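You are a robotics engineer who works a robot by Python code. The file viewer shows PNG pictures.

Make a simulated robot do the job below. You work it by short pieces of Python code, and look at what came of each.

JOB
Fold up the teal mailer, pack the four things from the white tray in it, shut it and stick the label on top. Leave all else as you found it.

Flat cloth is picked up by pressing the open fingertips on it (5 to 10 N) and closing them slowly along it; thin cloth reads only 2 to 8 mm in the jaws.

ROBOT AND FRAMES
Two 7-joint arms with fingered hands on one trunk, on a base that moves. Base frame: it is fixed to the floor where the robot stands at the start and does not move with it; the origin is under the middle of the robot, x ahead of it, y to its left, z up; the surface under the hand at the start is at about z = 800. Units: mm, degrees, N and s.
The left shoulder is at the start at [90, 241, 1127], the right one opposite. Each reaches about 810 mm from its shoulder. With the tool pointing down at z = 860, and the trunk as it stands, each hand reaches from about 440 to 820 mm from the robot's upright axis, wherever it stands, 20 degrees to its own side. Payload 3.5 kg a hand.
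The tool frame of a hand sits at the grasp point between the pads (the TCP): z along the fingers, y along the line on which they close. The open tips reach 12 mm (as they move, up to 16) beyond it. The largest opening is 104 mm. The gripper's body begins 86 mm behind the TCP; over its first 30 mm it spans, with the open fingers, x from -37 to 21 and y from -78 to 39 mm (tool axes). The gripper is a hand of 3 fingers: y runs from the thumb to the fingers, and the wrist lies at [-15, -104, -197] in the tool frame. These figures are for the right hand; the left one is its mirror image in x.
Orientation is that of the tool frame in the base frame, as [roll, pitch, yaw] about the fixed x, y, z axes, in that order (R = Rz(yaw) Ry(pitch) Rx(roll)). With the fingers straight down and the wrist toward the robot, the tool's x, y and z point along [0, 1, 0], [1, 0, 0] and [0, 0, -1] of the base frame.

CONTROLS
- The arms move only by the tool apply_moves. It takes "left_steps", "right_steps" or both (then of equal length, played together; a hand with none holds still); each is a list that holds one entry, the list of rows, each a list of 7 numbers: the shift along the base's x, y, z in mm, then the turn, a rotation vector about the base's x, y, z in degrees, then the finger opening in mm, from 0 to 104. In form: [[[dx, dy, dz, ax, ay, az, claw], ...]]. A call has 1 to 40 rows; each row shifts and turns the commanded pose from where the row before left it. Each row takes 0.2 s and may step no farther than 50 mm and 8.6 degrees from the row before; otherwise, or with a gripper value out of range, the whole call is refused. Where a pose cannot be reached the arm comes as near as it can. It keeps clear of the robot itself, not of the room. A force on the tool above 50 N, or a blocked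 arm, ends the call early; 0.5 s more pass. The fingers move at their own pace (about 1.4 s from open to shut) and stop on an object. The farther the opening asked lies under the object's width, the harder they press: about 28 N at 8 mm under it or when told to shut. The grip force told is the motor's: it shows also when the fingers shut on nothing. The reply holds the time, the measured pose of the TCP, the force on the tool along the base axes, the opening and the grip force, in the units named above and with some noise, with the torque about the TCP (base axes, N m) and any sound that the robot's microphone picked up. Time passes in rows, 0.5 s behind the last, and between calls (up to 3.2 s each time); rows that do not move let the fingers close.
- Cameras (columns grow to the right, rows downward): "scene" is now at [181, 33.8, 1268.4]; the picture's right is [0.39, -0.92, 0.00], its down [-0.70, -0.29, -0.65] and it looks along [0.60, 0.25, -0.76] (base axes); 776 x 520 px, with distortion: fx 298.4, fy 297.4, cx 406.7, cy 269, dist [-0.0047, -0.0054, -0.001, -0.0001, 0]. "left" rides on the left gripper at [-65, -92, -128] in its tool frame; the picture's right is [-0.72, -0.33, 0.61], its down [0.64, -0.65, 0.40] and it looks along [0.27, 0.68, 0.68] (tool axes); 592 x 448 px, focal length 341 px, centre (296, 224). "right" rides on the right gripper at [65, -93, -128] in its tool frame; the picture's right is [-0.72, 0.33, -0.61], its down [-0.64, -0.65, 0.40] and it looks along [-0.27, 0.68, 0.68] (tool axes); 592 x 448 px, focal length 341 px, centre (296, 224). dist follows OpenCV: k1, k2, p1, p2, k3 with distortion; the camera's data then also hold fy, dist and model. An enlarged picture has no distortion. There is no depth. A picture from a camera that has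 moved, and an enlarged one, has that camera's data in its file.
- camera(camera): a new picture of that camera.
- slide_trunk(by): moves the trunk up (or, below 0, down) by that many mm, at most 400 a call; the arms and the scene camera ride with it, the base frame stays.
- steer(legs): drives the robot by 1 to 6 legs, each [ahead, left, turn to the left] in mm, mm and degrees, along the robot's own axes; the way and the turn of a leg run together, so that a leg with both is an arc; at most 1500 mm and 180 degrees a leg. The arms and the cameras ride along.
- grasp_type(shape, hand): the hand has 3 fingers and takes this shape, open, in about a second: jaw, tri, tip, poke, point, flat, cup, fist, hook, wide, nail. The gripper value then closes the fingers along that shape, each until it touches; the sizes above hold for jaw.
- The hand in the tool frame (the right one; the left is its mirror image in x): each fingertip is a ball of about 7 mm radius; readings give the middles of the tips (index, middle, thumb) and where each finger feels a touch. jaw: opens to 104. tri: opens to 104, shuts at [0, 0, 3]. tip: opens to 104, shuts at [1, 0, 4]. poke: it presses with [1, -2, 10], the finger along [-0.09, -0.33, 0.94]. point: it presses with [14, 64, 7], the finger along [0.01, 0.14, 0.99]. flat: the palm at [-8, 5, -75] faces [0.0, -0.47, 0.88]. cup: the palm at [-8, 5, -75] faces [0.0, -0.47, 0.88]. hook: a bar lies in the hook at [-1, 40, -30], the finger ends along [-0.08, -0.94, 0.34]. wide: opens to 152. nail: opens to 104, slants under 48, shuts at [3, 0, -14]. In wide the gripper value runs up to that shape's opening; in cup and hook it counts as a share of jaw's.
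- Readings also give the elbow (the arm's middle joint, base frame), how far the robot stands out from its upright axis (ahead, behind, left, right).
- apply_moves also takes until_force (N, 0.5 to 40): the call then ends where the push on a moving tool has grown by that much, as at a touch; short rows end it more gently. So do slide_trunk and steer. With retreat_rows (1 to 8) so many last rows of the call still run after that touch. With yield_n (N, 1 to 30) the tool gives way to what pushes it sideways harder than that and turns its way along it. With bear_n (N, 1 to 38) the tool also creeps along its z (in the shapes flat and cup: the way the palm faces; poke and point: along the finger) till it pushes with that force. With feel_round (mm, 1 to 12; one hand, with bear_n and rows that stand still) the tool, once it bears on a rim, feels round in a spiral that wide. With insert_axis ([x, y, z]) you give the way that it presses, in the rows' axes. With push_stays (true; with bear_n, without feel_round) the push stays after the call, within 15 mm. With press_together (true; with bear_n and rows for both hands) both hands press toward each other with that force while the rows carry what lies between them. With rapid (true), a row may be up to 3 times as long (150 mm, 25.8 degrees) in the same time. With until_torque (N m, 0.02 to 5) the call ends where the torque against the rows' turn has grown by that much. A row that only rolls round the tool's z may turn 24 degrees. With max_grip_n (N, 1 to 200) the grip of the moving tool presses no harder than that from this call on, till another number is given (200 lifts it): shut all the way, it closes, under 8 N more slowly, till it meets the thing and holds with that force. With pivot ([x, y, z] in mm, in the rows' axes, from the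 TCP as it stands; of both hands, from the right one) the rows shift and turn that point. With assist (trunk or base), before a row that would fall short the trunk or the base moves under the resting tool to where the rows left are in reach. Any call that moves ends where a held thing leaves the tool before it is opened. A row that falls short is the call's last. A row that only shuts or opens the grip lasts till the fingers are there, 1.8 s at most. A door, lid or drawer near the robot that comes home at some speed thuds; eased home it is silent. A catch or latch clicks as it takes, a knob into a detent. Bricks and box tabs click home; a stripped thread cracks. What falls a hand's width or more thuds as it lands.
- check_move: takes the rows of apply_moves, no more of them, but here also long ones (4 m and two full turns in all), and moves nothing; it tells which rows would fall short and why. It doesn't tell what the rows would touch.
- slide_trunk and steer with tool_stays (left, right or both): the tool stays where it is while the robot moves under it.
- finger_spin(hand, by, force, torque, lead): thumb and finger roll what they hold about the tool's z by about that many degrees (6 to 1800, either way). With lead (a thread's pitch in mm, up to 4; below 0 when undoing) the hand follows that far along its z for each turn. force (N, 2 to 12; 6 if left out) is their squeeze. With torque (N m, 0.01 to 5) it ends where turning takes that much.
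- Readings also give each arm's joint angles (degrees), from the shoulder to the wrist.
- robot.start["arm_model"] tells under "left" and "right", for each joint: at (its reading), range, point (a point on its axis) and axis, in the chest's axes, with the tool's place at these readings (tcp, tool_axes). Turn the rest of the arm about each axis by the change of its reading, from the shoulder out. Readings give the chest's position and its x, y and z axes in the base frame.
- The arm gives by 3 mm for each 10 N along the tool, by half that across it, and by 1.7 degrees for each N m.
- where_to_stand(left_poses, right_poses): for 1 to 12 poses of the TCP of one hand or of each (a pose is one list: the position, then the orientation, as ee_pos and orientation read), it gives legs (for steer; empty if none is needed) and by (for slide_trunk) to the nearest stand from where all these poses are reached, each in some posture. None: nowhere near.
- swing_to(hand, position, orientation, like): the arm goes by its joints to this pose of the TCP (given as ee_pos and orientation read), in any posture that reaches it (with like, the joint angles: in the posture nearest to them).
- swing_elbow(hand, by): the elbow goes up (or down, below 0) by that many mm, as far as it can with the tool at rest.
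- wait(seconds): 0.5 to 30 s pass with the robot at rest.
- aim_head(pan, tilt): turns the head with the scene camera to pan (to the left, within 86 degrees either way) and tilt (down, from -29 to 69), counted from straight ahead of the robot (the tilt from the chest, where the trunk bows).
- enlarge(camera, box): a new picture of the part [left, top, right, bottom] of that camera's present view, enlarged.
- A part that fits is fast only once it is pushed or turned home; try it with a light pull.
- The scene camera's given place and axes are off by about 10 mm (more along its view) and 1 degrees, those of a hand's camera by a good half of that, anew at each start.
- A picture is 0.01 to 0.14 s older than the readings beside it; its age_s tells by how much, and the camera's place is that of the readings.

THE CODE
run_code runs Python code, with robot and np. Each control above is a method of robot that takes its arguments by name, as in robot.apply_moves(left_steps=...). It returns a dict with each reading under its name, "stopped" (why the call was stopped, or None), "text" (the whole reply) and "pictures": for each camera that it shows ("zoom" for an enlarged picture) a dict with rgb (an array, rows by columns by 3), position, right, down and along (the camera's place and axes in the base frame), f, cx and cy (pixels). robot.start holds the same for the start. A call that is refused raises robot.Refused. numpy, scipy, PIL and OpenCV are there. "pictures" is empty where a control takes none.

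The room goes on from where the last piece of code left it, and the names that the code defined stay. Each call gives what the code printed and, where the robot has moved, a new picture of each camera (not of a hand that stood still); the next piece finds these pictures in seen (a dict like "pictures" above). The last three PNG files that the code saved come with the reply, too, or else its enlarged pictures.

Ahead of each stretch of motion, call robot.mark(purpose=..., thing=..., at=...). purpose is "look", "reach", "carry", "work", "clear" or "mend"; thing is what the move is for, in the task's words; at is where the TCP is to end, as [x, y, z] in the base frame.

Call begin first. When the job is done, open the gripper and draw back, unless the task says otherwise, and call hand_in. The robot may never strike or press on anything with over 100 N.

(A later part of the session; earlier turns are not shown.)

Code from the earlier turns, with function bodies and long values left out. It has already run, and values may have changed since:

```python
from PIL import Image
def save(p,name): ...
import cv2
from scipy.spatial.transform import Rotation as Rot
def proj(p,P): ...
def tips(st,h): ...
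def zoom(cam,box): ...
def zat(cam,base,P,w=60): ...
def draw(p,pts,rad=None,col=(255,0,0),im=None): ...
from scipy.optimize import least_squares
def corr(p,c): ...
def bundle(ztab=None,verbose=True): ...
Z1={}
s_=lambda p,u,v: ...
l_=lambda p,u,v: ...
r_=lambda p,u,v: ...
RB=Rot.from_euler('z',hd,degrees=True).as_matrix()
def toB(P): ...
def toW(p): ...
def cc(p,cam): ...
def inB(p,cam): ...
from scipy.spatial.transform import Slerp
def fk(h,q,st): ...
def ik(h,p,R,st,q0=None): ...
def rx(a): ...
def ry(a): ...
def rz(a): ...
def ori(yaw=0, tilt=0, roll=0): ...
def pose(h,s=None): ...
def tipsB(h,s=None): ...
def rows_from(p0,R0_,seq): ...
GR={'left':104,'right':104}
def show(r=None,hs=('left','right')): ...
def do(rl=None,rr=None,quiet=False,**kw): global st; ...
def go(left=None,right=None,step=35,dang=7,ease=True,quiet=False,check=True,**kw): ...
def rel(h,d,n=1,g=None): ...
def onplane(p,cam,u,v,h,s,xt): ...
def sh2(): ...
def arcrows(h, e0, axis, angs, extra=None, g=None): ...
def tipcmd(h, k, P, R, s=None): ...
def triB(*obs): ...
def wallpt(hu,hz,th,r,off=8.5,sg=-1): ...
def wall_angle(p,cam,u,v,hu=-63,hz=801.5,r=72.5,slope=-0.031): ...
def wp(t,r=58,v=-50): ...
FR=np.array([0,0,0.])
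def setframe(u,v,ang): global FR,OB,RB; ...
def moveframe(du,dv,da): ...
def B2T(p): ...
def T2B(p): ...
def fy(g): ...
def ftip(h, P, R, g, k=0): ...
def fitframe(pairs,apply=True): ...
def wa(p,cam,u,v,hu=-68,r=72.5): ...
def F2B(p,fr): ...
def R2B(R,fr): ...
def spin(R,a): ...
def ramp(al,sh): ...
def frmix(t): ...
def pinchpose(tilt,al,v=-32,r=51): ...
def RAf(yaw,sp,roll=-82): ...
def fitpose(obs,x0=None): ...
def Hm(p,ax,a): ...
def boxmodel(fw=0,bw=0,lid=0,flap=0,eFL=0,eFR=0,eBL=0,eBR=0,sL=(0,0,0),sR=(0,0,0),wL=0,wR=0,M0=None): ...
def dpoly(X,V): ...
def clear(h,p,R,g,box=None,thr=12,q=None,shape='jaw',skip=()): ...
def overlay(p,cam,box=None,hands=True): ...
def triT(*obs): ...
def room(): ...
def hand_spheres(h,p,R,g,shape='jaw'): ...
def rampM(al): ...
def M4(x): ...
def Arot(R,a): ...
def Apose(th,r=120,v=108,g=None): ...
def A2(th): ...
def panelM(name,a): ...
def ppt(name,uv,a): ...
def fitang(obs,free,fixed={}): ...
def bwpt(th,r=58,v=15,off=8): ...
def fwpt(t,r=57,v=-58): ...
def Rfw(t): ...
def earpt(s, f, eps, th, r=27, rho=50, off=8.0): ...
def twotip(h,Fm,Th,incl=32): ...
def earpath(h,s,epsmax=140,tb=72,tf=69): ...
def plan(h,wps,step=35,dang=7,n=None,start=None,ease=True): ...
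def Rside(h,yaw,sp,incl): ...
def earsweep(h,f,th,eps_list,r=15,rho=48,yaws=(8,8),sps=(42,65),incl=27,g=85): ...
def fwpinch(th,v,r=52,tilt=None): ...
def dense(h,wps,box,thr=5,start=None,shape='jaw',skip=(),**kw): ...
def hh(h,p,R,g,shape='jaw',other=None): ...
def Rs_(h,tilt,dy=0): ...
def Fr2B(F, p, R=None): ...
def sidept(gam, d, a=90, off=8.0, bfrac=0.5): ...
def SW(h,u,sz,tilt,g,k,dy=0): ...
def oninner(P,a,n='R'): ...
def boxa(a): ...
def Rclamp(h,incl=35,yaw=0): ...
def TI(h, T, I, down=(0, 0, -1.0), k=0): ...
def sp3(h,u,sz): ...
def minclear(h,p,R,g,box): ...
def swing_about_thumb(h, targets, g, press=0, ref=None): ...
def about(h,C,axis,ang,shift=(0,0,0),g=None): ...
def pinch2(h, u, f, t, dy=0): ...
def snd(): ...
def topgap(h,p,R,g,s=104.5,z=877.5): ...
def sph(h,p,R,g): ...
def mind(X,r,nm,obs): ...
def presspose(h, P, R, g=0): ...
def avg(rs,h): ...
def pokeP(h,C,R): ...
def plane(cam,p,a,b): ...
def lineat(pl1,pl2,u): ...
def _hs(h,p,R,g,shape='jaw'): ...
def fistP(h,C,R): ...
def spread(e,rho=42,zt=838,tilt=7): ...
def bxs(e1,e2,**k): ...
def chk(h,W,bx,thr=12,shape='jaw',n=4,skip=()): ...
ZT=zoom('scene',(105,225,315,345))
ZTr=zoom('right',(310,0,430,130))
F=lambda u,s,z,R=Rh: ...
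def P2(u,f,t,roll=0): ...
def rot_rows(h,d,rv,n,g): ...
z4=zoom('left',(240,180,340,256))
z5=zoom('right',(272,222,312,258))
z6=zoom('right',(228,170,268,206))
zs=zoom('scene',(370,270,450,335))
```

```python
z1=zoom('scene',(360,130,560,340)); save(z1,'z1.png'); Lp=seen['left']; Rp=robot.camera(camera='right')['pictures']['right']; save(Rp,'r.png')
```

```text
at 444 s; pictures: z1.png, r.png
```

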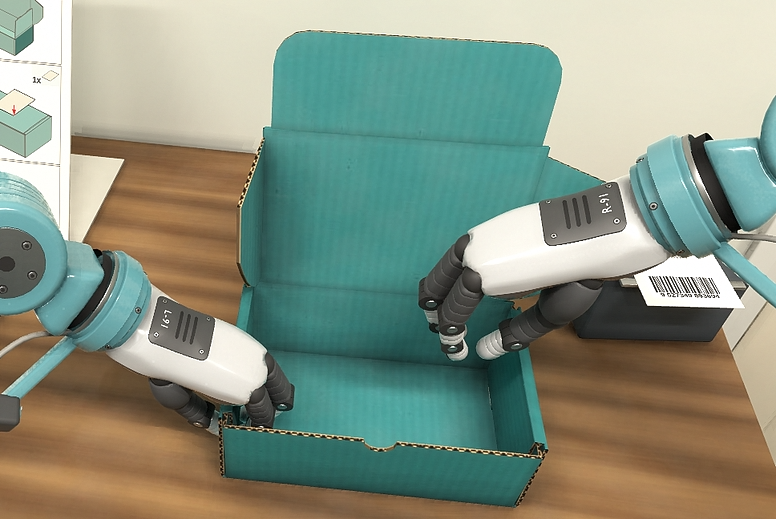

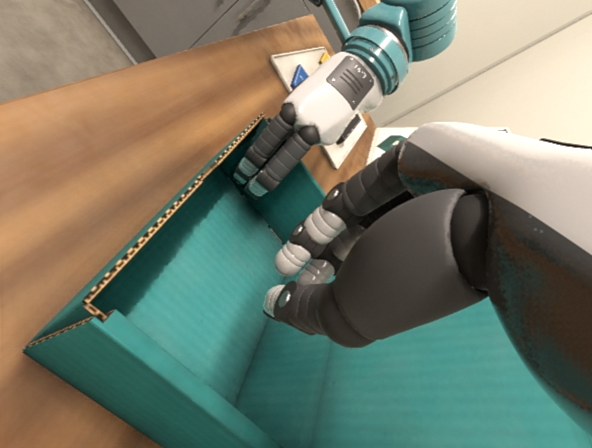

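```python
a=fitang([('lid',(269,98),('scene',z1,264,127)),('lid',(269,-98),('scene',z1,550,147)),('wingL',(239,162),('scene',z1,239,206)),('wingL',(197,162),('scene',z1,239,263)),('back',(140,106),('scene',z1,246,287)),
 ('front',(-140,106),('scene',z1,224,427)),('front',(-140,-106),('scene',z1,544,456)),('base',(-68,108),('scene',z1,223,476)),('base',(-68,-108),('scene',z1,516,506)),('base',(-68,-108),('right',Rp,24,351)),('front',(-140,-106),('right',Rp,85,301)),('front',(-140,106),('right',Rp,263,114)),('base',(-68,108),('left',Lp,387,271)),('sideL',(68,182),('left',Lp,126,411)),('base',(64,108),('left',Lp,250,416))],dict(du=0,dv=0,yaw=0,lid=-8,wL=88,fw=84,bw=86,sL=90))
moveframe(a['du'],a['dv'],a['yaw']); show()
bx=bxs(88,88,fw=a['fw'],bw=a['bw'],lid=a['lid'],wL=a['wL'],sL=a['sL'],tL=82,iL=97); print(bx['wingL'].round(0))
for yaw,tilt,roll in [(80,28,-12),(80,28,-20),(70,28,-12),(90,28,-12),(90,28,-20),(65,28,-20)]:
  for u in (0,8):
    R=ori(yaw,tilt,roll); P=fistP('right',(u,104.5,890),R)
    rows=plan('right',[(P,R,0)]); t=robot.check_move(right_steps=[rows])['text']
    c={k:v for k,v in clear('right',P,R,0,bx,10,shape='fist').items() if not (k[:4] in('side','stri','inne') and 'thumb' in k)}
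    print(yaw,tilt,roll,u,hh('right',P,R,0,'fist'),c,t[:22].strip())
```

```text
{'du': 1.4, 'dv': -2.5, 'yaw': 0.9, 'lid': -11.7, 'wL': 80.9, 'fw': 84.3, 'bw': 90.4, 'sL': 92.2} res [2.2 1.8 0.5 0.8 2.2 0.4 1.4 1.6 0.6 1.8 1.8 1.6 3.9 1.9 1.7]
frame [-31.2 -31.2   3. ]
left tcp [-37.4 107.2 823.7] z [0.21, -0.12, -0.97] y [-0.04, -0.99, 0.11] F [-0.   1.6 14.4] w 14.2 g 18.2 tips [[-41.7, 96.6, 821.6], [-26.5, 96.7, 826.6], [-37.4, 116.5, 821.6]]
right tcp [-18.4 -56.7 916.6] z [0.18, 0.14, -0.97] y [-0.03, 0.99, 0.13] F [-0.1  0.5  0.1] w 6.6 g 0.0 tips [[-23.7, -46.1, 912.8], [-6.9, -45.9, 916.4], [-17.7, -67.3, 911.7]]
  > left_mean force: [0.59, 2.55, 15.1]
  > left_touch: [[-4.9, 5.2, 2.0], [10.8, 5.5, 0.4], [0.5, -4.2, 1.3]]
  > right_mean force: [0.16, 0.28, -0.12]
  > left joints allow a turn about the tool's z of: [160.0, -130.0]
[[ 68.  98. 875.]
 [ 53. 101. 881.]
 [ 39. 103. 895.]
 [ 27. 106. 916.]
 [ 17. 108. 941.]
 [ 25. 108. 982.]
 [ 92.  98. 994.]]
80 28 -12 0 (7, 'thumb2', 'mid3') {'wingL:idx2': 4, 'wingL:mid1': -7, 'wingL:palm0': 10} every row is in reach
80 28 -12 8 (14, 'thumb2', 'mid3') {'wingL:idx1': -1, 'wingL:mid1': -8, 'wingL:palm0': 8} every row is in reach
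80 28 -20 0 (4, 'thumb2', 'mid3') {'wingL:idx2': 8, 'wingL:mid1': -4} every row is in reach
80 28 -20 8 (11, 'thumb2', 'mid3') {'wingL:idx1': 2, 'wingL:mid1': -6, 'wingL:palm0': 10} every row is in reach
70 28 -12 0 (1, 'thumb2', 'mid3') {'wingL:idx2': 6, 'wingL:mid1': -1} every row is in reach
70 28 -12 8 (8, 'thumb2', 'mid3') {'wingL:idx1': 1, 'wingL:mid1': -2} every row is in reach
90 28 -12 0 (12, 'thumb1', 'mid3') {'wingL:idx2': 3, 'wingL:mid1': -9, 'wingL:palm0': 7} every row is in reach
90 28 -12 8 (20, 'thumb2', 'mid3') {'wingL:idx1': -2, 'wingL:mid1': -8, 'wingL:palm0': 5} every row is in reach
90 28 -20 0 (9, 'thumb2', 'mid3') {'wingL:idx2': 7, 'wingL:mid1': -10} every row is in reach
90 28 -20 8 (17, 'thumb2', 'mid3') {'wingL:idx1': 1, 'wingL:mid1': -10, 'wingL:palm0': 8} every row is in reach
65 28 -20 0 (-6, 'thumb2', 'mid3') {'wingL:idx2': 10, 'wingL:mid1': 4} every row is in reach
65 28 -20 8 (0, 'thumb2', 'mid3') {'wingL:idx1': 3, 'wingL:mid1': 2} every row is in reach
at 444 s; pictures: scene
```

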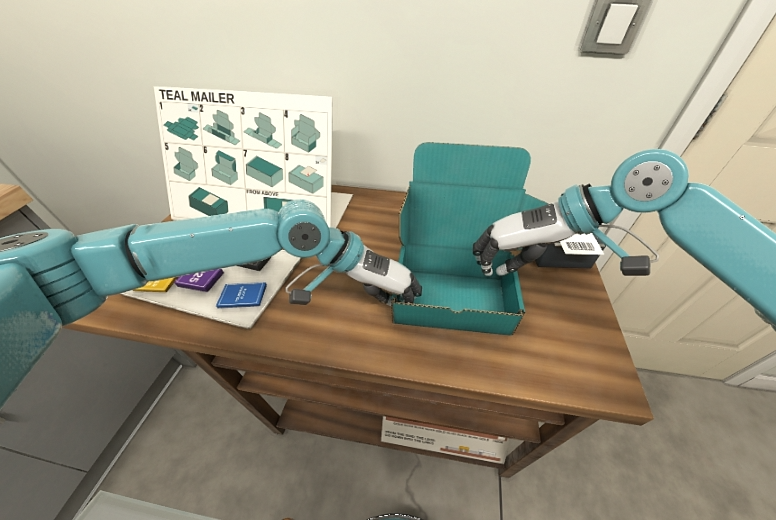

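```python
Rf=ori(78,28,-14); Pf=fistP('right',(5,102.3,895),Rf)
robot.mark(purpose='reach',thing='teal mailer: top of the left inner wall',at=[float(x) for x in toW(Pf)])
do(rel('left',(0,0,4.5),1,g=6),None,max_grip_n=5)
st=robot.grasp_type(shape='fist',hand='right'); GR['right']=0
W=[(Pf+[-8,-70,24],ori(84,20,-12),0),(Pf+[0,-22,9],Rf,0),(Pf,Rf,0)]
print(dense('right',W,bx,thr=8,shape='fist'))
go(right=W,step=28); show(st,['left'])
z1=zoom('scene',(370,225,470,325)); save(z1,'z1.png'); z2=zoom('left',(110,300,250,420)); save(z2,'z2.png')
```

```text
left tcp [-36.6 106.3 822.6] z [0.21, -0.11, -0.97] y [-0.04, -0.99, 0.11] F [-0.3  0.4  5.5] w 11.8 g 6.8 tips [[-41.5, 96.5, 820.2], [-26.5, 94.6, 823.7], [-35.3, 115.9, 819.3]]
  > left_touch: [[-4.9, 4.9, 1.3], [11.1, 5.1, 0.5], [0.2, -3.8, 2.4]]
  > left joints allow a turn about the tool's z of: [160.0, -130.0]
{'wingL:mid': (-3, [34.0, 96.0, 873.0]), 'wingL:idx': (3, [34.0, 96.0, 873.0])}
right tcp [ 32.4  95.9 873.2] z [0.33, 0.39, -0.86] y [0.18, 0.86, 0.47] F [0.  0.6 0.3] w 0.0 g 0.1 tips [[8.1, 70.6, 919.4], [21.5, 64.6, 921.1], [10.3, 109.8, 893.7]]
  > left_touch: [[-5.0, 4.7, 2.6], [10.5, 5.1, 1.5], [-0.4, -4.5, 3.0]]
  > right joints allow a turn about the tool's z of: [90.0, -150.0]
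left tcp [-39.2 106.1 820.8] z [0.2, -0.11, -0.97] y [-0.04, -0.99, 0.1] F [-0.9 -1.8  2.6] w 9.1 g 4.8 tips [[-43.6, 95.3, 817.7], [-27.9, 94.2, 820.8], [-37.7, 115.8, 817.1]]
  > left_touch: [[-5.0, 4.7, 2.6], [10.5, 5.1, 1.5], [-0.4, -4.5, 3.0]]
  > right joints allow a turn about the tool's z of: [90.0, -150.0]
at 448 s; pictures: scene, right, left, z1.png, z2.png
```

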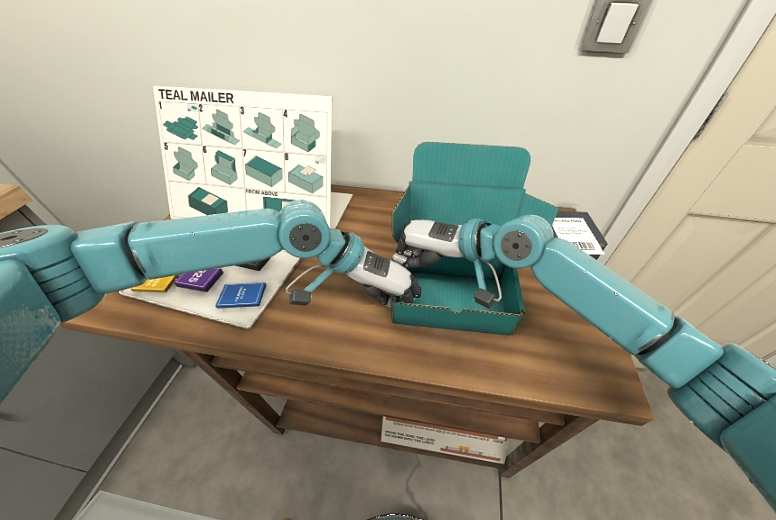

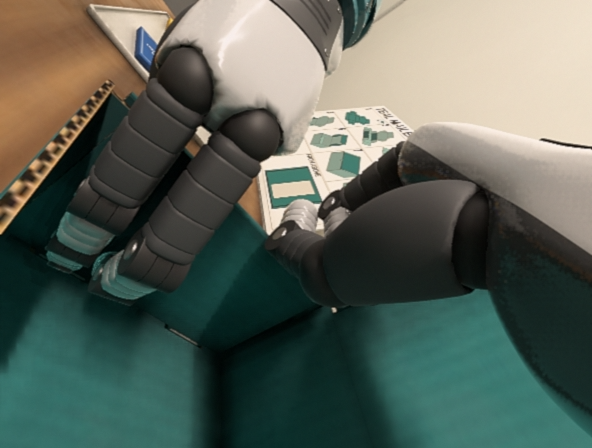

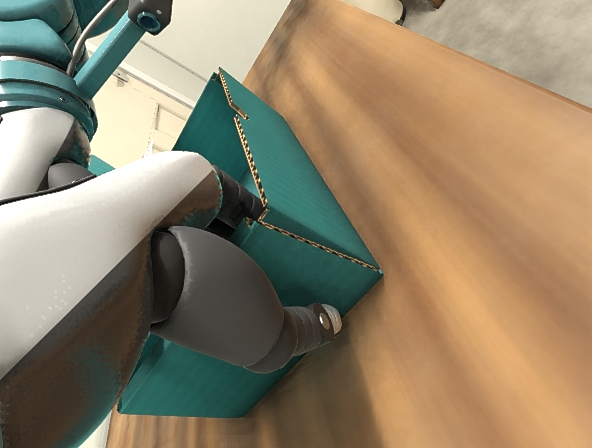

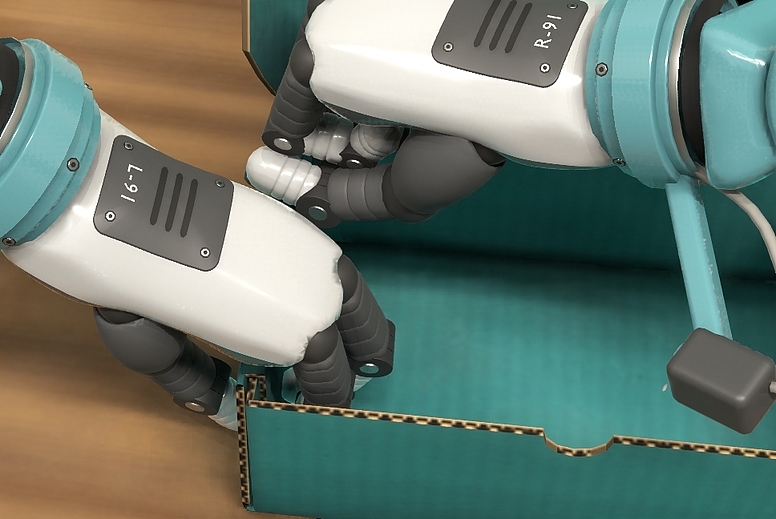

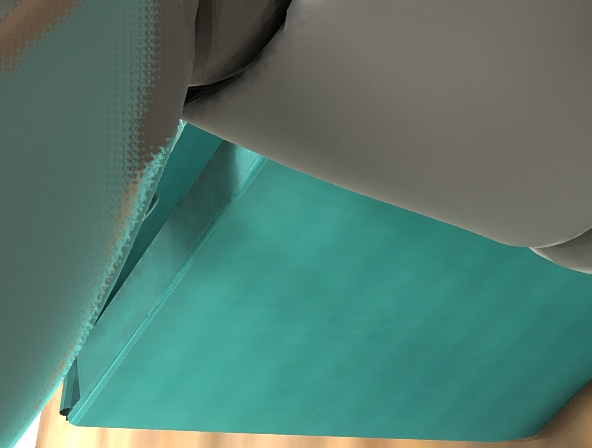

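```python
robot.mark(purpose='work',thing='teal mailer: press the left inner wall top down',at=[float(x) for x in toW(Pf+[0,0,-6])])
do(None,rel('right',(0,0,-15),5)); snd(); show(st,['left'])
p,R=pose('right'); t=st['right_touch'][2]; print('contact',p+R@np.array(t) if t is not None else None)
z1=zoom('right',(140,295,240,371)); save(z1,'z1.png'); z2=zoom('right',(225,190,325,266)); save(z2,'z2.png')
```

```text
right tcp [ 32.5  94.7 863.6] z [0.33, 0.4, -0.86] y [0.19, 0.86, 0.47] F [-0.1 -1.7  7.5] w 96.2 g 0.1 tips [[8.3, 69.1, 909.7], [21.6, 63.1, 911.4], [11.5, 109.2, 888.4]]
  > left_touch: [[-5.6, 5.0, 2.6], [10.2, 4.6, 1.9], [-0.2, -4.0, 3.7]]
  > right_touch: [-, -, [21.0, 9.7, -16.5]]
  > right joints allow a turn about the tool's z of: [80.0, -150.0]
  > heard: click, click
SOUND: ['heard: click, click']
left tcp [-39.4 106.1 820.7] z [0.2, -0.11, -0.97] y [-0.04, -0.99, 0.1] F [0.5 0.3 2.6] w 9.1 g 5.3 tips [[-43.8, 95.3, 817.6], [-28.1, 94.2, 820.6], [-37.9, 115.8, 817.0]]
  > left_touch: [[-5.6, 5.0, 2.6], [10.2, 4.6, 1.9], [-0.2, -4.0, 3.7]]
  > right_touch: [-, -, [21.0, 9.7, -16.5]]
  > right joints allow a turn about the tool's z of: [80.0, -150.0]
  > heard: click, click
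contact [  9.4 103.1 877.9]
at 450 s; pictures: scene, right, z1.png, z2.png
```

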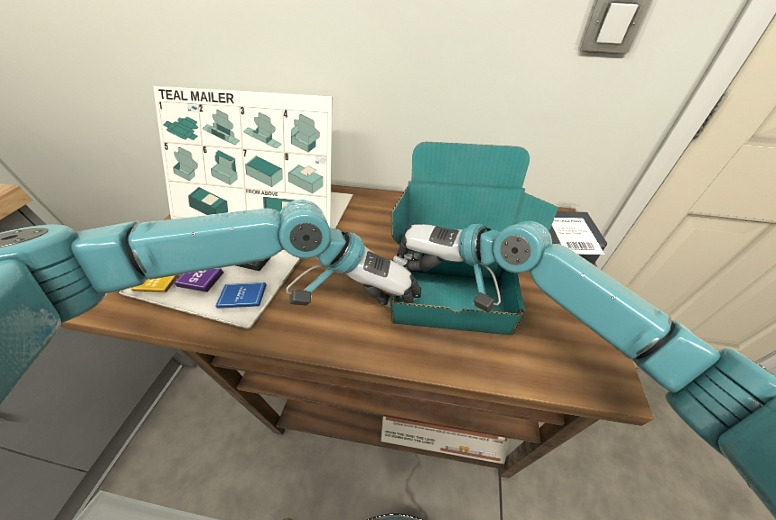

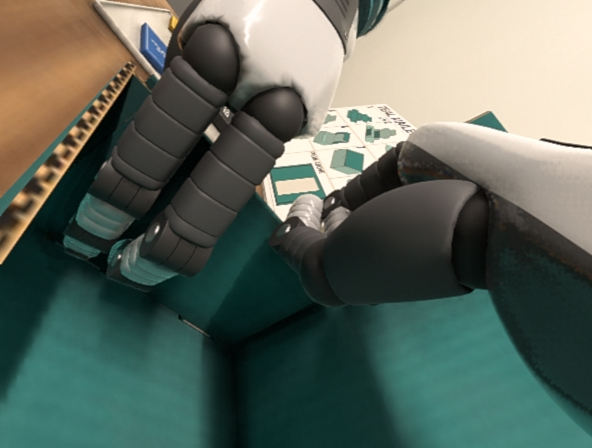

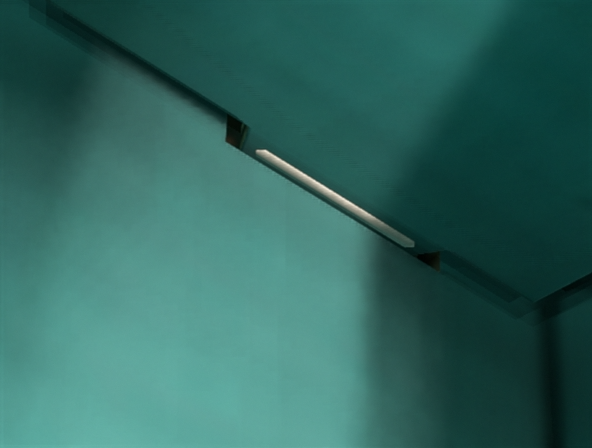

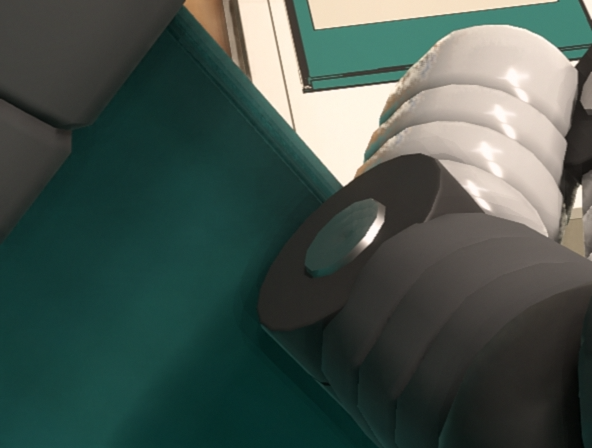

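```python
do(None,rel('right',(0,0,-10),3)); snd()
z1=zoom('right',(140,295,240,371)); save(z1,'z1.png')
print(type(Z1['T']), Z1['T']['position'], ZT['position'], ZTr['position'])
save(Z1['T'],'t0.png'); ZT2=zoom('scene',(105,225,315,345)); save(ZT2,'t1.png')
```

```text
right tcp [ 32.7  96.1 860.8] z [0.32, 0.41, -0.85] y [0.19, 0.85, 0.49] F [-2.8 -2.3 21. ] w 96.2 g 0.0 tips [[8.7, 69.7, 906.5], [22.0, 63.7, 908.1], [11.8, 111.2, 888.1]]
  > left_touch: [[-4.8, 5.2, 2.6], [11.2, 4.7, 3.3], [0.4, -4.8, 2.8]]
  > right_touch: [-, -, [21.1, 12.1, -18.3]]
  > right joints allow a turn about the tool's z of: [80.0, -140.0]
SOUND: []
<class 'dict'> [ 230.4  310.4 1272.2] [ 230.6  310.4 1271.6] [439.8  18.6 965.4]
at 451 s; pictures: scene, z1.png, t0.png, t1.png
```

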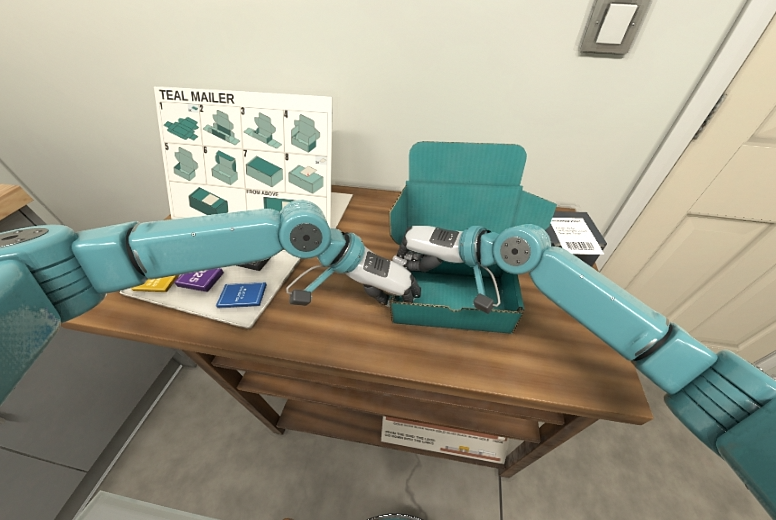

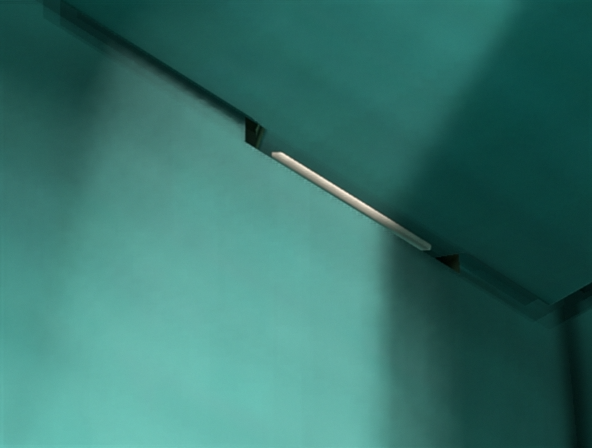

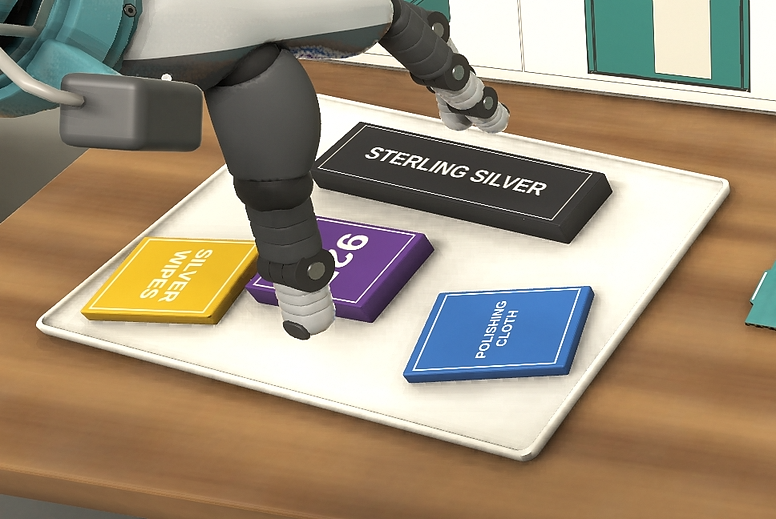

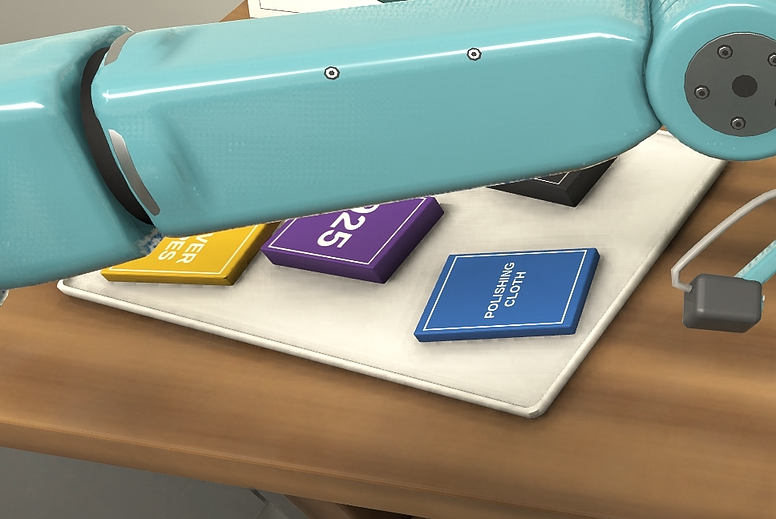

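```python
def cub(x,z0):
    cu,cv,yw,Lu,Lv,h=x; o={}
    for n,su,sv in (('bl',1,1),('br',1,-1),('fr',-1,-1),('fl',-1,1)):
        p=np.array([cu,cv,0])+rz(yw)@np.array([su*Lu/2,sv*Lv/2,0]); o[n]=p+[0,0,z0+h]; o[n+'0']=p+[0,0,z0]
    return o
OB={'blue':[('scene',ZT,dict(bl=(446,254),br=(598,248),fr=(572,326),fl=(413,334),fl0=(415,343),fr0=(574,334),br0=(600,258))),('right',ZTr,dict(fl=(210,47),fr=(197,132),br=(255,216),bl=(270,152)))],
 'purple':[('scene',ZT,dict(bl=(324,180),br=(436,199),fr=(379,270),fl=(259,249),fr0=(383,284),br0=(442,212),fl0=(266,262))),('right',ZTr,dict(fl=(293,77),fr=(272,92),br=(316,190),bl=(337,168),fr0=(247,103),br0=(297,204)))],
 'yellow':[('scene',ZT,dict(bl=(158,201),br=(279,204),fr=(226,278),fl=(97,273),fr0=(231,286),fl0=(103,282),br0=(284,211))),('right',ZTr,dict(fl=(283,20),fr=(273,48)))],
 'black':[('scene',ZT,dict(br=(609,138),fr=(570,191),fl=(321,139),fr0=(574,207),br0=(616,154),fl0=(330,153))),('scene',Z1['T'],dict(bl=(360,122),br=(606,174),fr=(566,227),fl=(311,170),fr0=(570,243))),('right',ZTr,dict(fr=(319,253),br=(357,337),fl=(369,209),bl=(401,277),fr0=(290,270),br0=(332,352)))]}
def fitcub(obs,x0,z0=None):
    def f(x):
        o=cub(x[:6],x[6] if z0 is None else z0); r=[]
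        for c,p,d in obs:
            q=inB(p,c)
            for k,uv in d.items(): r+=list((proj(q,o[k])-uv)*((o[k]-q['position'])@q['along'])/q['f'])
        return np.array(r)
    s=least_squares(f,list(x0)+([803] if z0 is None else []),loss='soft_l1'); return s.x,np.abs(s.fun).max()
PK={}
for k,o in OB.items():
    x,e=fitcub(o,(0,450,0,70,70,15)); print(k,x.round(1),round(e,1)); x,e=fitcub(o,(0,450,0,70,70,15),803); print('   ',x.round(1),round(e,1)); PK[k]=x
print(room()['tray'].round(0),room()['card'].round(0))
```

```text
Traceback (most recent call last):
  File "code249", line 17, in fitcub
    s=least_squares(f,list(x0)+([803] if z0 is None else []),loss='soft_l1'); return s.x,np.abs(s.fun).max()
  File "code249", line 14, in f
    q=inB(p,c)
  File "code15", line 4, in inB
    q=cc(p,cam); q['position']=toB(q['position'])
                               ~~~^^^^^^^^^^^^^^^
  File "code14", line 30, in toB
    def toB(P): return (np.asarray(P,float)-OB)@RB
                        ~~~~~~~~~~~~~~~~~~~^~~
TypeError: unsupported operand type(s) for -: 'float' and 'dict'
at 451 s; pictures: none, as the robot has not moved
```

```python
POBS=OB; setframe(*[float(x) for x in FR]); print(FR,OB,pose('left')[0])
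for k,o in POBS.items():
    x,e=fitcub(o,(0,450,0,70,70,15)); print(k,x.round(1),round(e,1)); x,e=fitcub(o,(0,450,0,70,70,15),803); print('   ',x.round(1),round(e,1)); PK[k]=x
print(room()['tray'].round(0),room()['card'].round(0))
```

```text
[-31.2 -31.2   3. ] [568.  196.6   0. ] [-38.3 106.7 820.3]
blue [-40.9 412.9  10.3  53.5  81.1   6.8 802.6] 6.0
    [-41.  412.7  10.3  53.5  81.1   6.6] 6.2
purple [-11.7 517.3  -5.4  53.3  71.7  10.7 805.4] 2.6
    [-11.3 518.6  -5.4  53.2  70.9  12.7] 3.7
yellow [-27.7 602.9   5.   54.3  69.5   5.8 804.8] 1.4
    [-26.9 604.4   5.2  54.8  69.6   6.7] 2.3
black [ 59.7 486.4  -8.7  43.7 167.2  13.2 805.2] 2.4
    [ 60.6 487.6  -8.6  43.7 167.4  14.6] 2.7
[[ -65.  657.  822.]
 [-112.  365.  822.]
 [  84.  334.  822.]
 [ 131.  627.  822.]] [[ 154.  292.  800.]
 [ 175.  708.  800.]
 [ 319.  700. 1065.]
 [ 297.  283. 1065.]]
at 451 s; pictures: none, as the robot has not moved
```

```python
def Rhor(h,yaw=0,dip=0,roll=0):
    # hand lying level, fingers pointing inward (yaw>0: more to the back), thumb toward the robot; dip>0: fingers point down
    s=1 if h=='right' else -1
    z=np.array([0,s,0.]); y=np.array([1.,0,0]); R=np.c_[np.cross(y,z),y,z]
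    return ry(roll)@rz(-s*yaw)@rx(-s*dip)@R
bx=bxs(90,90,fw=84,bw=89,lid=-11,wL=70,sL=90,tL=88,iL=92)
print(bx['lid'].round(0),bx['wingR'].round(0))
for yaw,dip in [(0,0),(0,15),(0,30),(-15,15),(15,15)]:
    R=Rhor('right',yaw,dip,11); out=[]
    for P,g in (((78,-185,935),60),((78,-86,915),30)):
        rows=plan('right',[((-10,-60,950),ori(90,30),0),(P,R,g)]); t=robot.check_move(right_steps=[rows])['text']; out.append((t[:22].strip(),clear('right',P,R,g,bx,12)))
    print(yaw,dip,out)
im=ZTr['rgb'].astype('uint8').copy(); q=inB(ZTr,'right')
for k,x in PK.items():
    o=cub(x,803); cv2.polylines(im,[np.round(proj(q,np.array([o[n] for n in ('bl','br','fr','fl')]))).astype('int32')],True,(255,0,0),1)
Image.fromarray(im).save('o.png')
```

```text
[[ 69. -98. 873.]
 [ 96. -98. 999.]
 [ 96.  98. 999.]
 [ 69.  98. 873.]] [[  70.  -98.  875.]
 [  70. -114.  878.]
 [  73. -131.  889.]
 [  76. -147.  906.]
 [  81. -162.  929.]
 [  90. -162.  970.]
 [  95.  -98.  993.]]
0 0 [('every row is in reach', {}), ('every row is in reach', {'prTop:palm0': 8, 'prL:palm0': 8, 'prF:palm0': 8, 'label:palm1': 9, 'wingR:palm0': 8})]
0 15 [('every row is in reach', {}), ('every row is in reach', {'wingR:palm0': -1})]
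0 30 [('every row is in reach', {}), ('every row is in reach', {'wingR:palm0': -9})]
-15 15 [('every row is in reach', {}), ('every row is in reach', {'lid:idx0': 12, 'wingR:palm1': 8, 'wingR:thumb3': -3})]
15 15 [('every row is in reach', {}), ('every row is in reach', {'wingR:idx3': -2, 'wingR:mid3': 4, 'wingR:palm0': -4})]
at 451 s; pictures: scene, o.png
```

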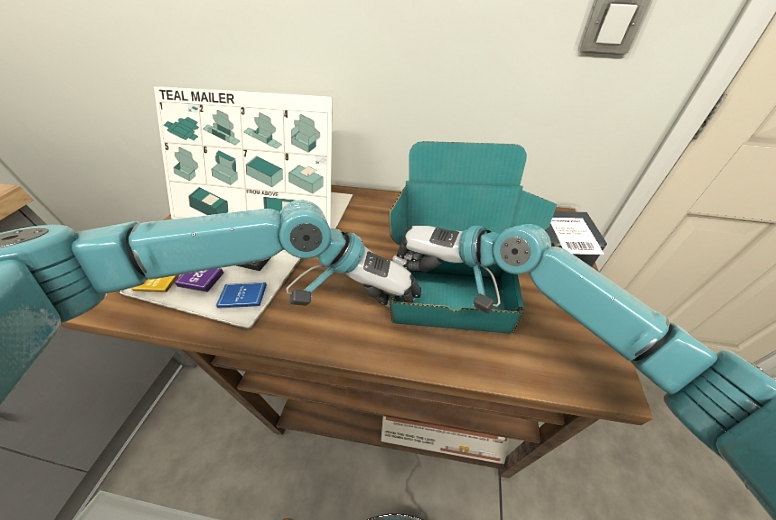

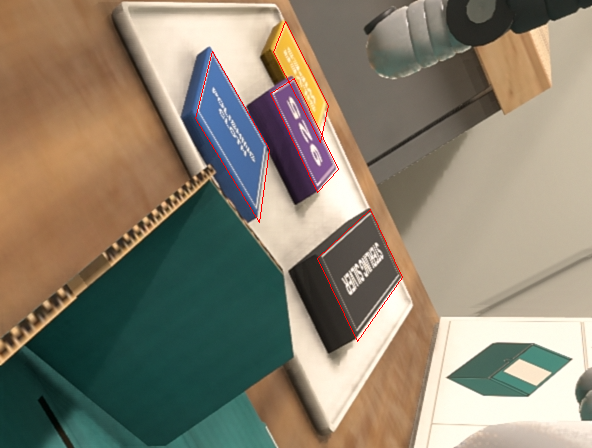

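```python
pl,Rl=pose('left'); pr,Rq=pose('right')
Rr0=Rhor('right',0,8,11)
mid=lambda A,B,t:Slerp([0,1],Rot.from_matrix([A,B]))(t).as_matrix()
WR=[(pr+[-3,-8,22],Rq,0),((12,30,915),Rq,0),((-20,-80,965),mid(Rq,Rr0,0.25),0),((-10,-180,965),mid(Rq,Rr0,0.7),0),((60,-205,950),Rr0,0)]
Rb=ori(10,0,0)
WL=[(pl+[0,0,1],Rl,26),(pl+[-3,0,25],Rl,30),(pl+[-8,4,80],Rl,34),((-50,220,935),ori(-55,8,6),55),((-45,360,925),ori(-10,2,0),75),((-41,413,895),Rb,80)]
print(dense('right',WR,bx,thr=12,shape='fist')); print(dense('left',WL,bx,thr=10))
sr=(pr+[0,0,-13],Rq); sl=(pl+[0,0,-1],Rl)
rl=plan('left',WL,35,7,start=sl); rr=plan('right',WR,35,7,start=sr); n=max(len(rl),len(rr)); rl=plan('left',WL,35,7,n,start=sl); rr=plan('right',WR,35,7,n,start=sr); print(n,len(rl),len(rr))
print(robot.check_move(left_steps=[rl],right_steps=[rr])['text'][:300])
```

```text
{'wingL:mid': (6, [32.0, 95.0, 867.0]), 'sideL:thu': (6, [32.0, 95.0, 867.0]), 'stripL:thu': (5, [32.0, 95.0, 867.0]), 'innerL:thu': (5, [32.0, 95.0, 867.0])}
{'table:thu': (9, [-38.0, 107.0, 821.0]), 'base:idx': (9, [-38.0, 107.0, 821.0]), 'front:idx': (9, [-38.0, 107.0, 821.0]), 'eFL:idx': (7, [-38.0, 107.0, 821.0]), 'eFL:mid': (8, [-38.0, 107.0, 821.0]), 'eFL:thu': (9, [-38.0, 107.0, 821.0]), 'sideL:idx': (10, [-38.0, 107.0, 821.0]), 'sideL:thu': (6, [-38.0, 107.0, 821.0]), 'innerL:idx': (4, [-38.0, 107.0, 821.0]), 'innerL:mid': (4, [-38.0, 107.0, 821.0]), 'stripL:idx': (10, [-45.0, 108.0, 880.0])}
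23 23 23
every row is in reach
left fingertips at the last pose, as now bent (base frame): [[603.0, 607.0, 892.0], [601.0, 623.0, 893.0], [581.0, 611.0, 893.0]]
right fingertips at the last pose, as now bent (base frame): [[586.0, -72.0, 964.0], [582.0, -72.0, 950.0], [619.0, -40.0, 968.0]]
at 451 s; pictures: scene
```

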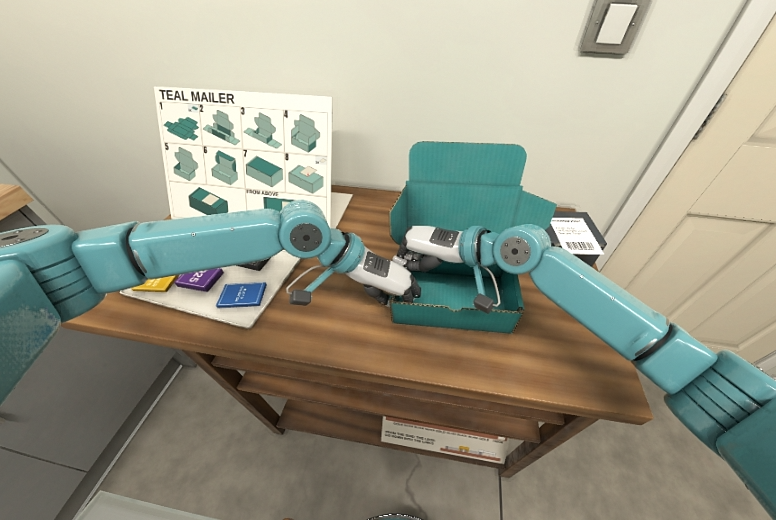

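```python
robot.mark(purpose='reach',thing='blue polishing cloth pack',at=[float(x) for x in toW(np.array([-41,413,895.]))])
do(rl,rr,max_grip_n=12); snd()
zs=zoom('scene',(340,130,600,345)); save(zs,'zs.png')
```

```text
left tcp [-40.5 413.5 897.9] z [0.0, 0.0, -1.0] y [0.98, 0.17, 0.0] F [-0.2  1.   0. ] w 80.2 g 0.0 tips [[6.0, 415.6, 894.7], [2.5, 432.4, 893.6], [-88.3, 405.8, 894.3]]
right tcp [  60.8 -205.7  949.6] z [-0.05, 0.99, -0.14] y [0.98, 0.02, -0.18] F [-0.4 -0.6 -0.6] w 0.0 g 0.0 tips [[59.6, -262.0, 963.4], [55.2, -263.7, 949.4], [81.6, -221.2, 967.7]]
  > left joints allow a turn about the tool's z of: [210.0, -120.0]
  > right joints allow a turn about the tool's z of: [90.0, -60.0]
SOUND: []
at 457 s; pictures: scene, right, left, zs.png
```

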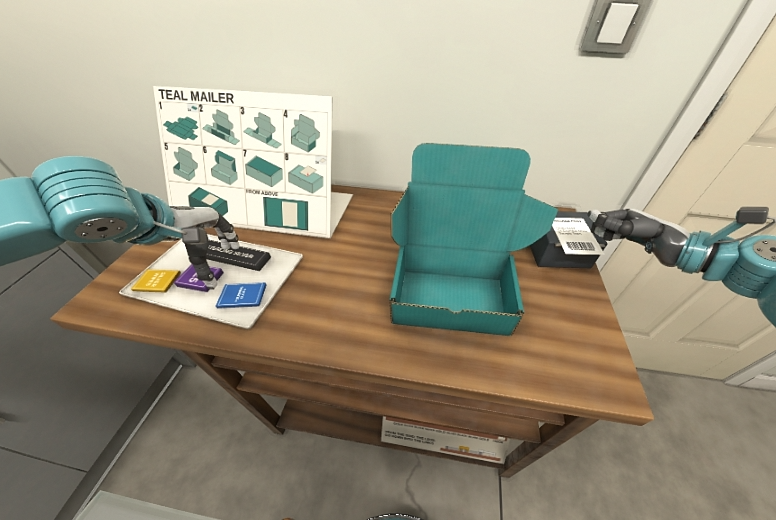

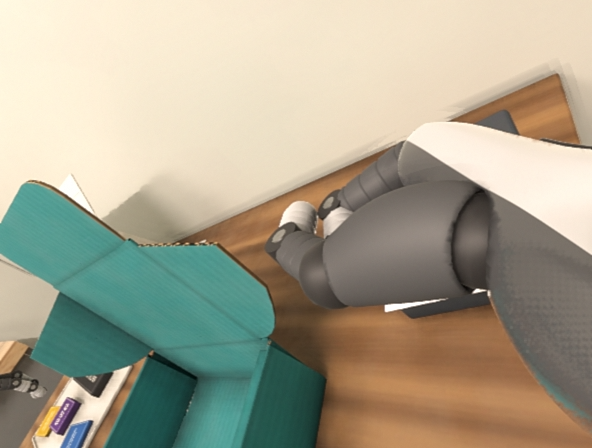

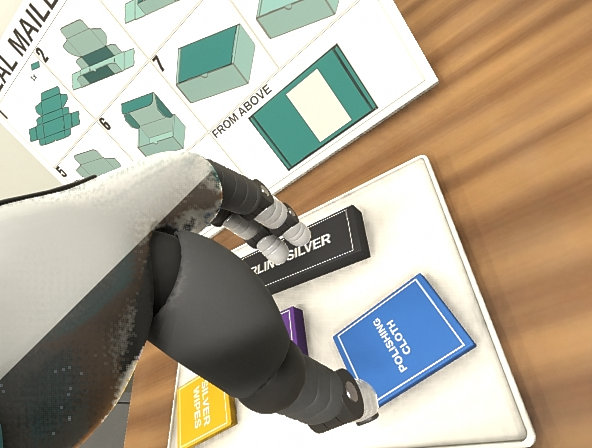

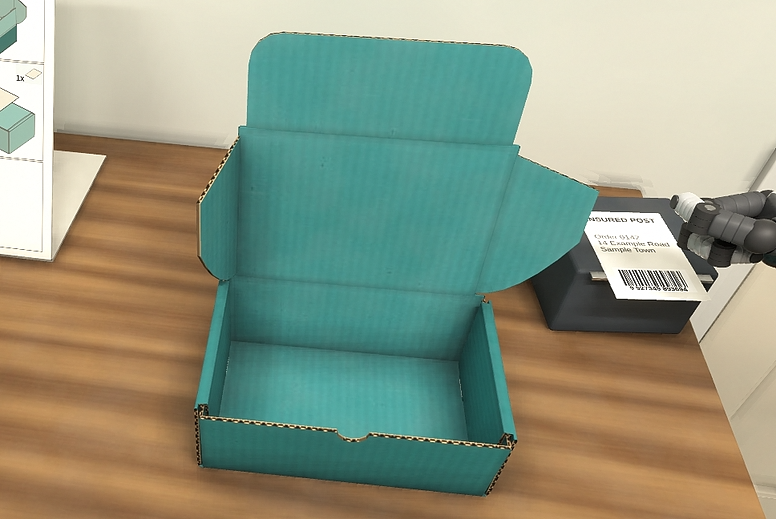

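```python
Rp=seen['right']
a=fitang([('lid',(269,98),('scene',zs,240,126)),('lid',(269,-98),('scene',zs,519,146)),('wingL',(239,162),('scene',zs,197,201)),('wingL',(197,162),('scene',zs,199,258)),('wingR',(239,-162),('scene',zs,597,191)),('back',(140,106),('scene',zs,219,282)),
 ('front',(-140,106),('scene',zs,200,417)),('front',(-140,-106),('scene',zs,512,447)),('base',(-68,108),('scene',zs,200,466)),('base',(-68,-108),('scene',zs,486,495)),('base',(68,-108),('right',Rp,326,378)),('back',(140,-106),('right',Rp,270,340)),('lid',(269,-98),('right',Rp,128,239)),('lid',(269,98),('right',Rp,57,289))],dict(du=0,dv=0,yaw=0,lid=-8,wL=75,wR=0,fw=84,bw=86))
ZL1=zoom('left',(300,190,500,420)); save(ZL1,'z1.png'); ZT3=zoom('scene',(125,235,285,325)); save(ZT3,'z2.png'); ZL1b=zoom('left',(150,290,330,448)); save(ZL1b,'z3.png')
```

```text
{'du': -1.3, 'dv': 3.0, 'yaw': 0.1, 'lid': -4.8, 'wL': 70.7, 'wR': -2.5, 'fw': 85.5, 'bw': 87.1} res [2.6 1.6 2.9 0.7 0.8 5.6 0.3 0.3 1.1 0.3 1.9 1.2 5.3 1.7]
at 457 s; pictures: z1.png, z2.png, z3.png
```

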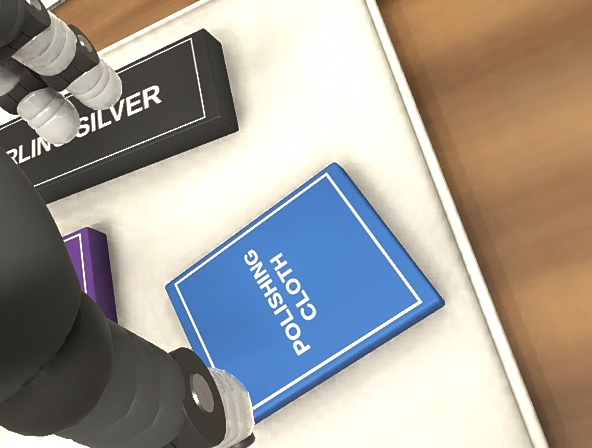

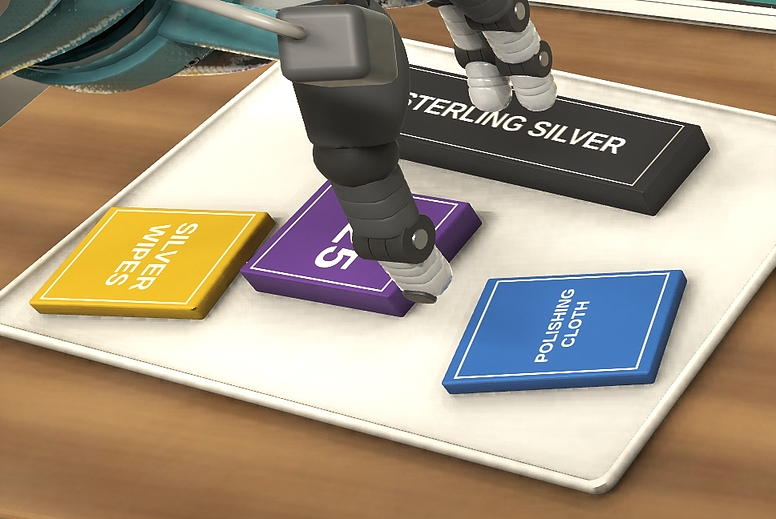

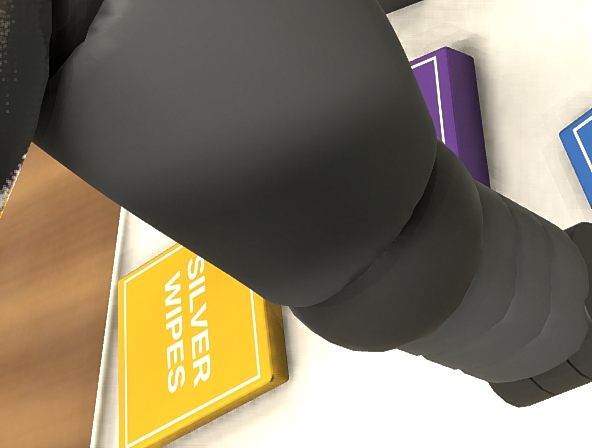

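```python
moveframe(a['du'],a['dv'],a['yaw']); A1=a
for n,zl,pl_,ps in [('blue br',ZL1,(327,173),(673,274)),('blue fr',ZL1,(422,299),(637,368)),('blue bl',ZL1,(175,287),(497,281)),('black br',ZL1,(190,38),(684,127)),('black fr',ZL1,(205,117),(632,185)),('black fr0',ZL1,(238,131),(655,215)),('yel fr',ZL1b,(262,375),(186,305)),('yel bl',ZL1b,(126,283),(113,210)),('yel fl',ZL1b,(127,443),(45,299)),('yel fr0',ZL1b,(288,380),(203,319)),('pur br',ZL1b,(437,57),(459,205)),('pur br0',ZL1b,(474,58),(483,224))]:
    print(n,*triB(('left',zl,*pl_),('scene',ZT3,*ps)))
P3={'blue':[('scene',ZT3,dict(bl=(487,278),br=(684,270),fr=(653,373),fl=(442,383),fl0=(446,394),fr0=(655,383))),('left',ZL1,dict(bl=(165,286),br=(334,163),fr=(440,299)))],
 'yellow':[('scene',ZT3,dict(bl=(109,207),br=(268,212),fr=(197,309),fl=(30,303),fr0=(203,319),fl0=(38,314))),('left',ZL1b,dict(fr=(273,379),bl=(118,280),fr0=(288,380)))],
 'purple':POBS['purple'][:1]+[('scene',ZT3,dict(br=(472,203),fl=(241,270),fr0=(404,317),br0=(483,224))),('left',ZL1b,dict(br=(447,47),br0=(474,58)))],
 'black':POBS['black'][:2]+[('scene',ZT3,dict(br=(700,125),fr0=(655,215),br0=(711,148))),('left',ZL1,dict(br=(204,29),fr=(219,121),fr0=(238,131)))]}
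for k,o in P3.items():
    x,e=fitcub(o,PK[k][:6]); print(k,x.round(1),round(e,1)); PK[k]=x
```

```text
frame [-32.6 -28.3   3.1]
blue br [ -6.  381.  806.6] [0.5, 0.5]
blue fr [-57.4 371.1 810.7] [0.1, 0.1]
blue bl [-21.1 450.1 810.3] [0.8, 0.8]
black br [ 73.7 408.  815.4] [0.5, 0.5]
black fr [ 33.3 413.4 817.2] [0.0, 0.0]
black fr0 [ 30.8 408.  800.6] [0.5, 0.5]
yel fr [-46.  572.3 808.6] [0.9, 0.9]
yel bl [ -1.  636.5 810.3] [0.7, 0.7]
yel fl [-50.3 630.5 811. ] [2.0, 2.0]
yel fr0 [-48.6 566.5 803.5] [1.2, 1.2]
pur br [ 17.8 487.9 811.2] [0.5, 0.5]
pur br0 [ 19.  483.5 798. ] [0.5, 0.5]
blue [-38.2 411.2  10.3  54.5  80.8   6.1 802.1] 1.4
yellow [-24.8 600.5   4.5  54.5  69.1   6.4 804.7] 2.5
purple [ -3.5 521.9  -5.4  54.   71.8  11.4 797.8] 3.1
black [ 66.9 488.3  -8.7  44.9 168.8  13.6 799.8] 2.8
at 457 s; pictures: none, as the robot has not moved
```

```python
def pick(name,c,yaw,w,zt=814.5,grip=8,g_open=None,above=None):
    R=ori(yaw,0,0); g=w+13 if g_open is None else g_open
    robot.mark(purpose='reach',thing=name,at=[float(x) for x in toW(np.array([c[0],c[1],zt]))])
    go(left=(above or [])+[((c[0],c[1],zt+28),R,g),((c[0],c[1],zt+5),R,g)],step=35,quiet=True)
    do(rel('left',(0,0,-12),5),None,until_force=3,quiet=True); print('touch',pose('left')[0],np.array(st['left_ft_force'])@RB,st['stopped'])
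    do(rel('left',(0,0,0),1,g=w-12),None,max_grip_n=grip)
pick('blue polishing cloth pack',(-39.3,411.5),10.3,54.5)
z=zoom('left',(230,200,430,400)); save(z,'z1.png'); zs=zoom('scene',(200,255,290,325)); save(zs,'z2.png')
```

```text
touch [-38.9 411.1 816.1] [0.2 0.1 0.9] stopped in row 4 (left hand): the force on the tool changed by as much as was asked; the commanded pose now lies on the row's line, as far along as the tool got
left tcp [-39.5 410.9 816.5] z [0.0, 0.0, -1.0] y [0.99, 0.17, 0.0] F [ 0.2  0.  -0.4] w 48.7 g 8.2 tips [[-7.9, 410.1, 812.7], [-10.0, 427.2, 812.9], [-73.4, 404.5, 813.3]]
  > left_mean force: [-0.1, 0.12, 0.57]
  > left_touch: [[-5.6, 25.9, 5.3], [11.0, 26.1, 5.2], [-0.2, -28.6, 4.7]]
  > right_mean force: [0.09, -0.06, -0.15]
  > left joints allow a turn about the tool's z of: [210.0, -120.0]
at 460 s; pictures: scene, left, z1.png, z2.png
```

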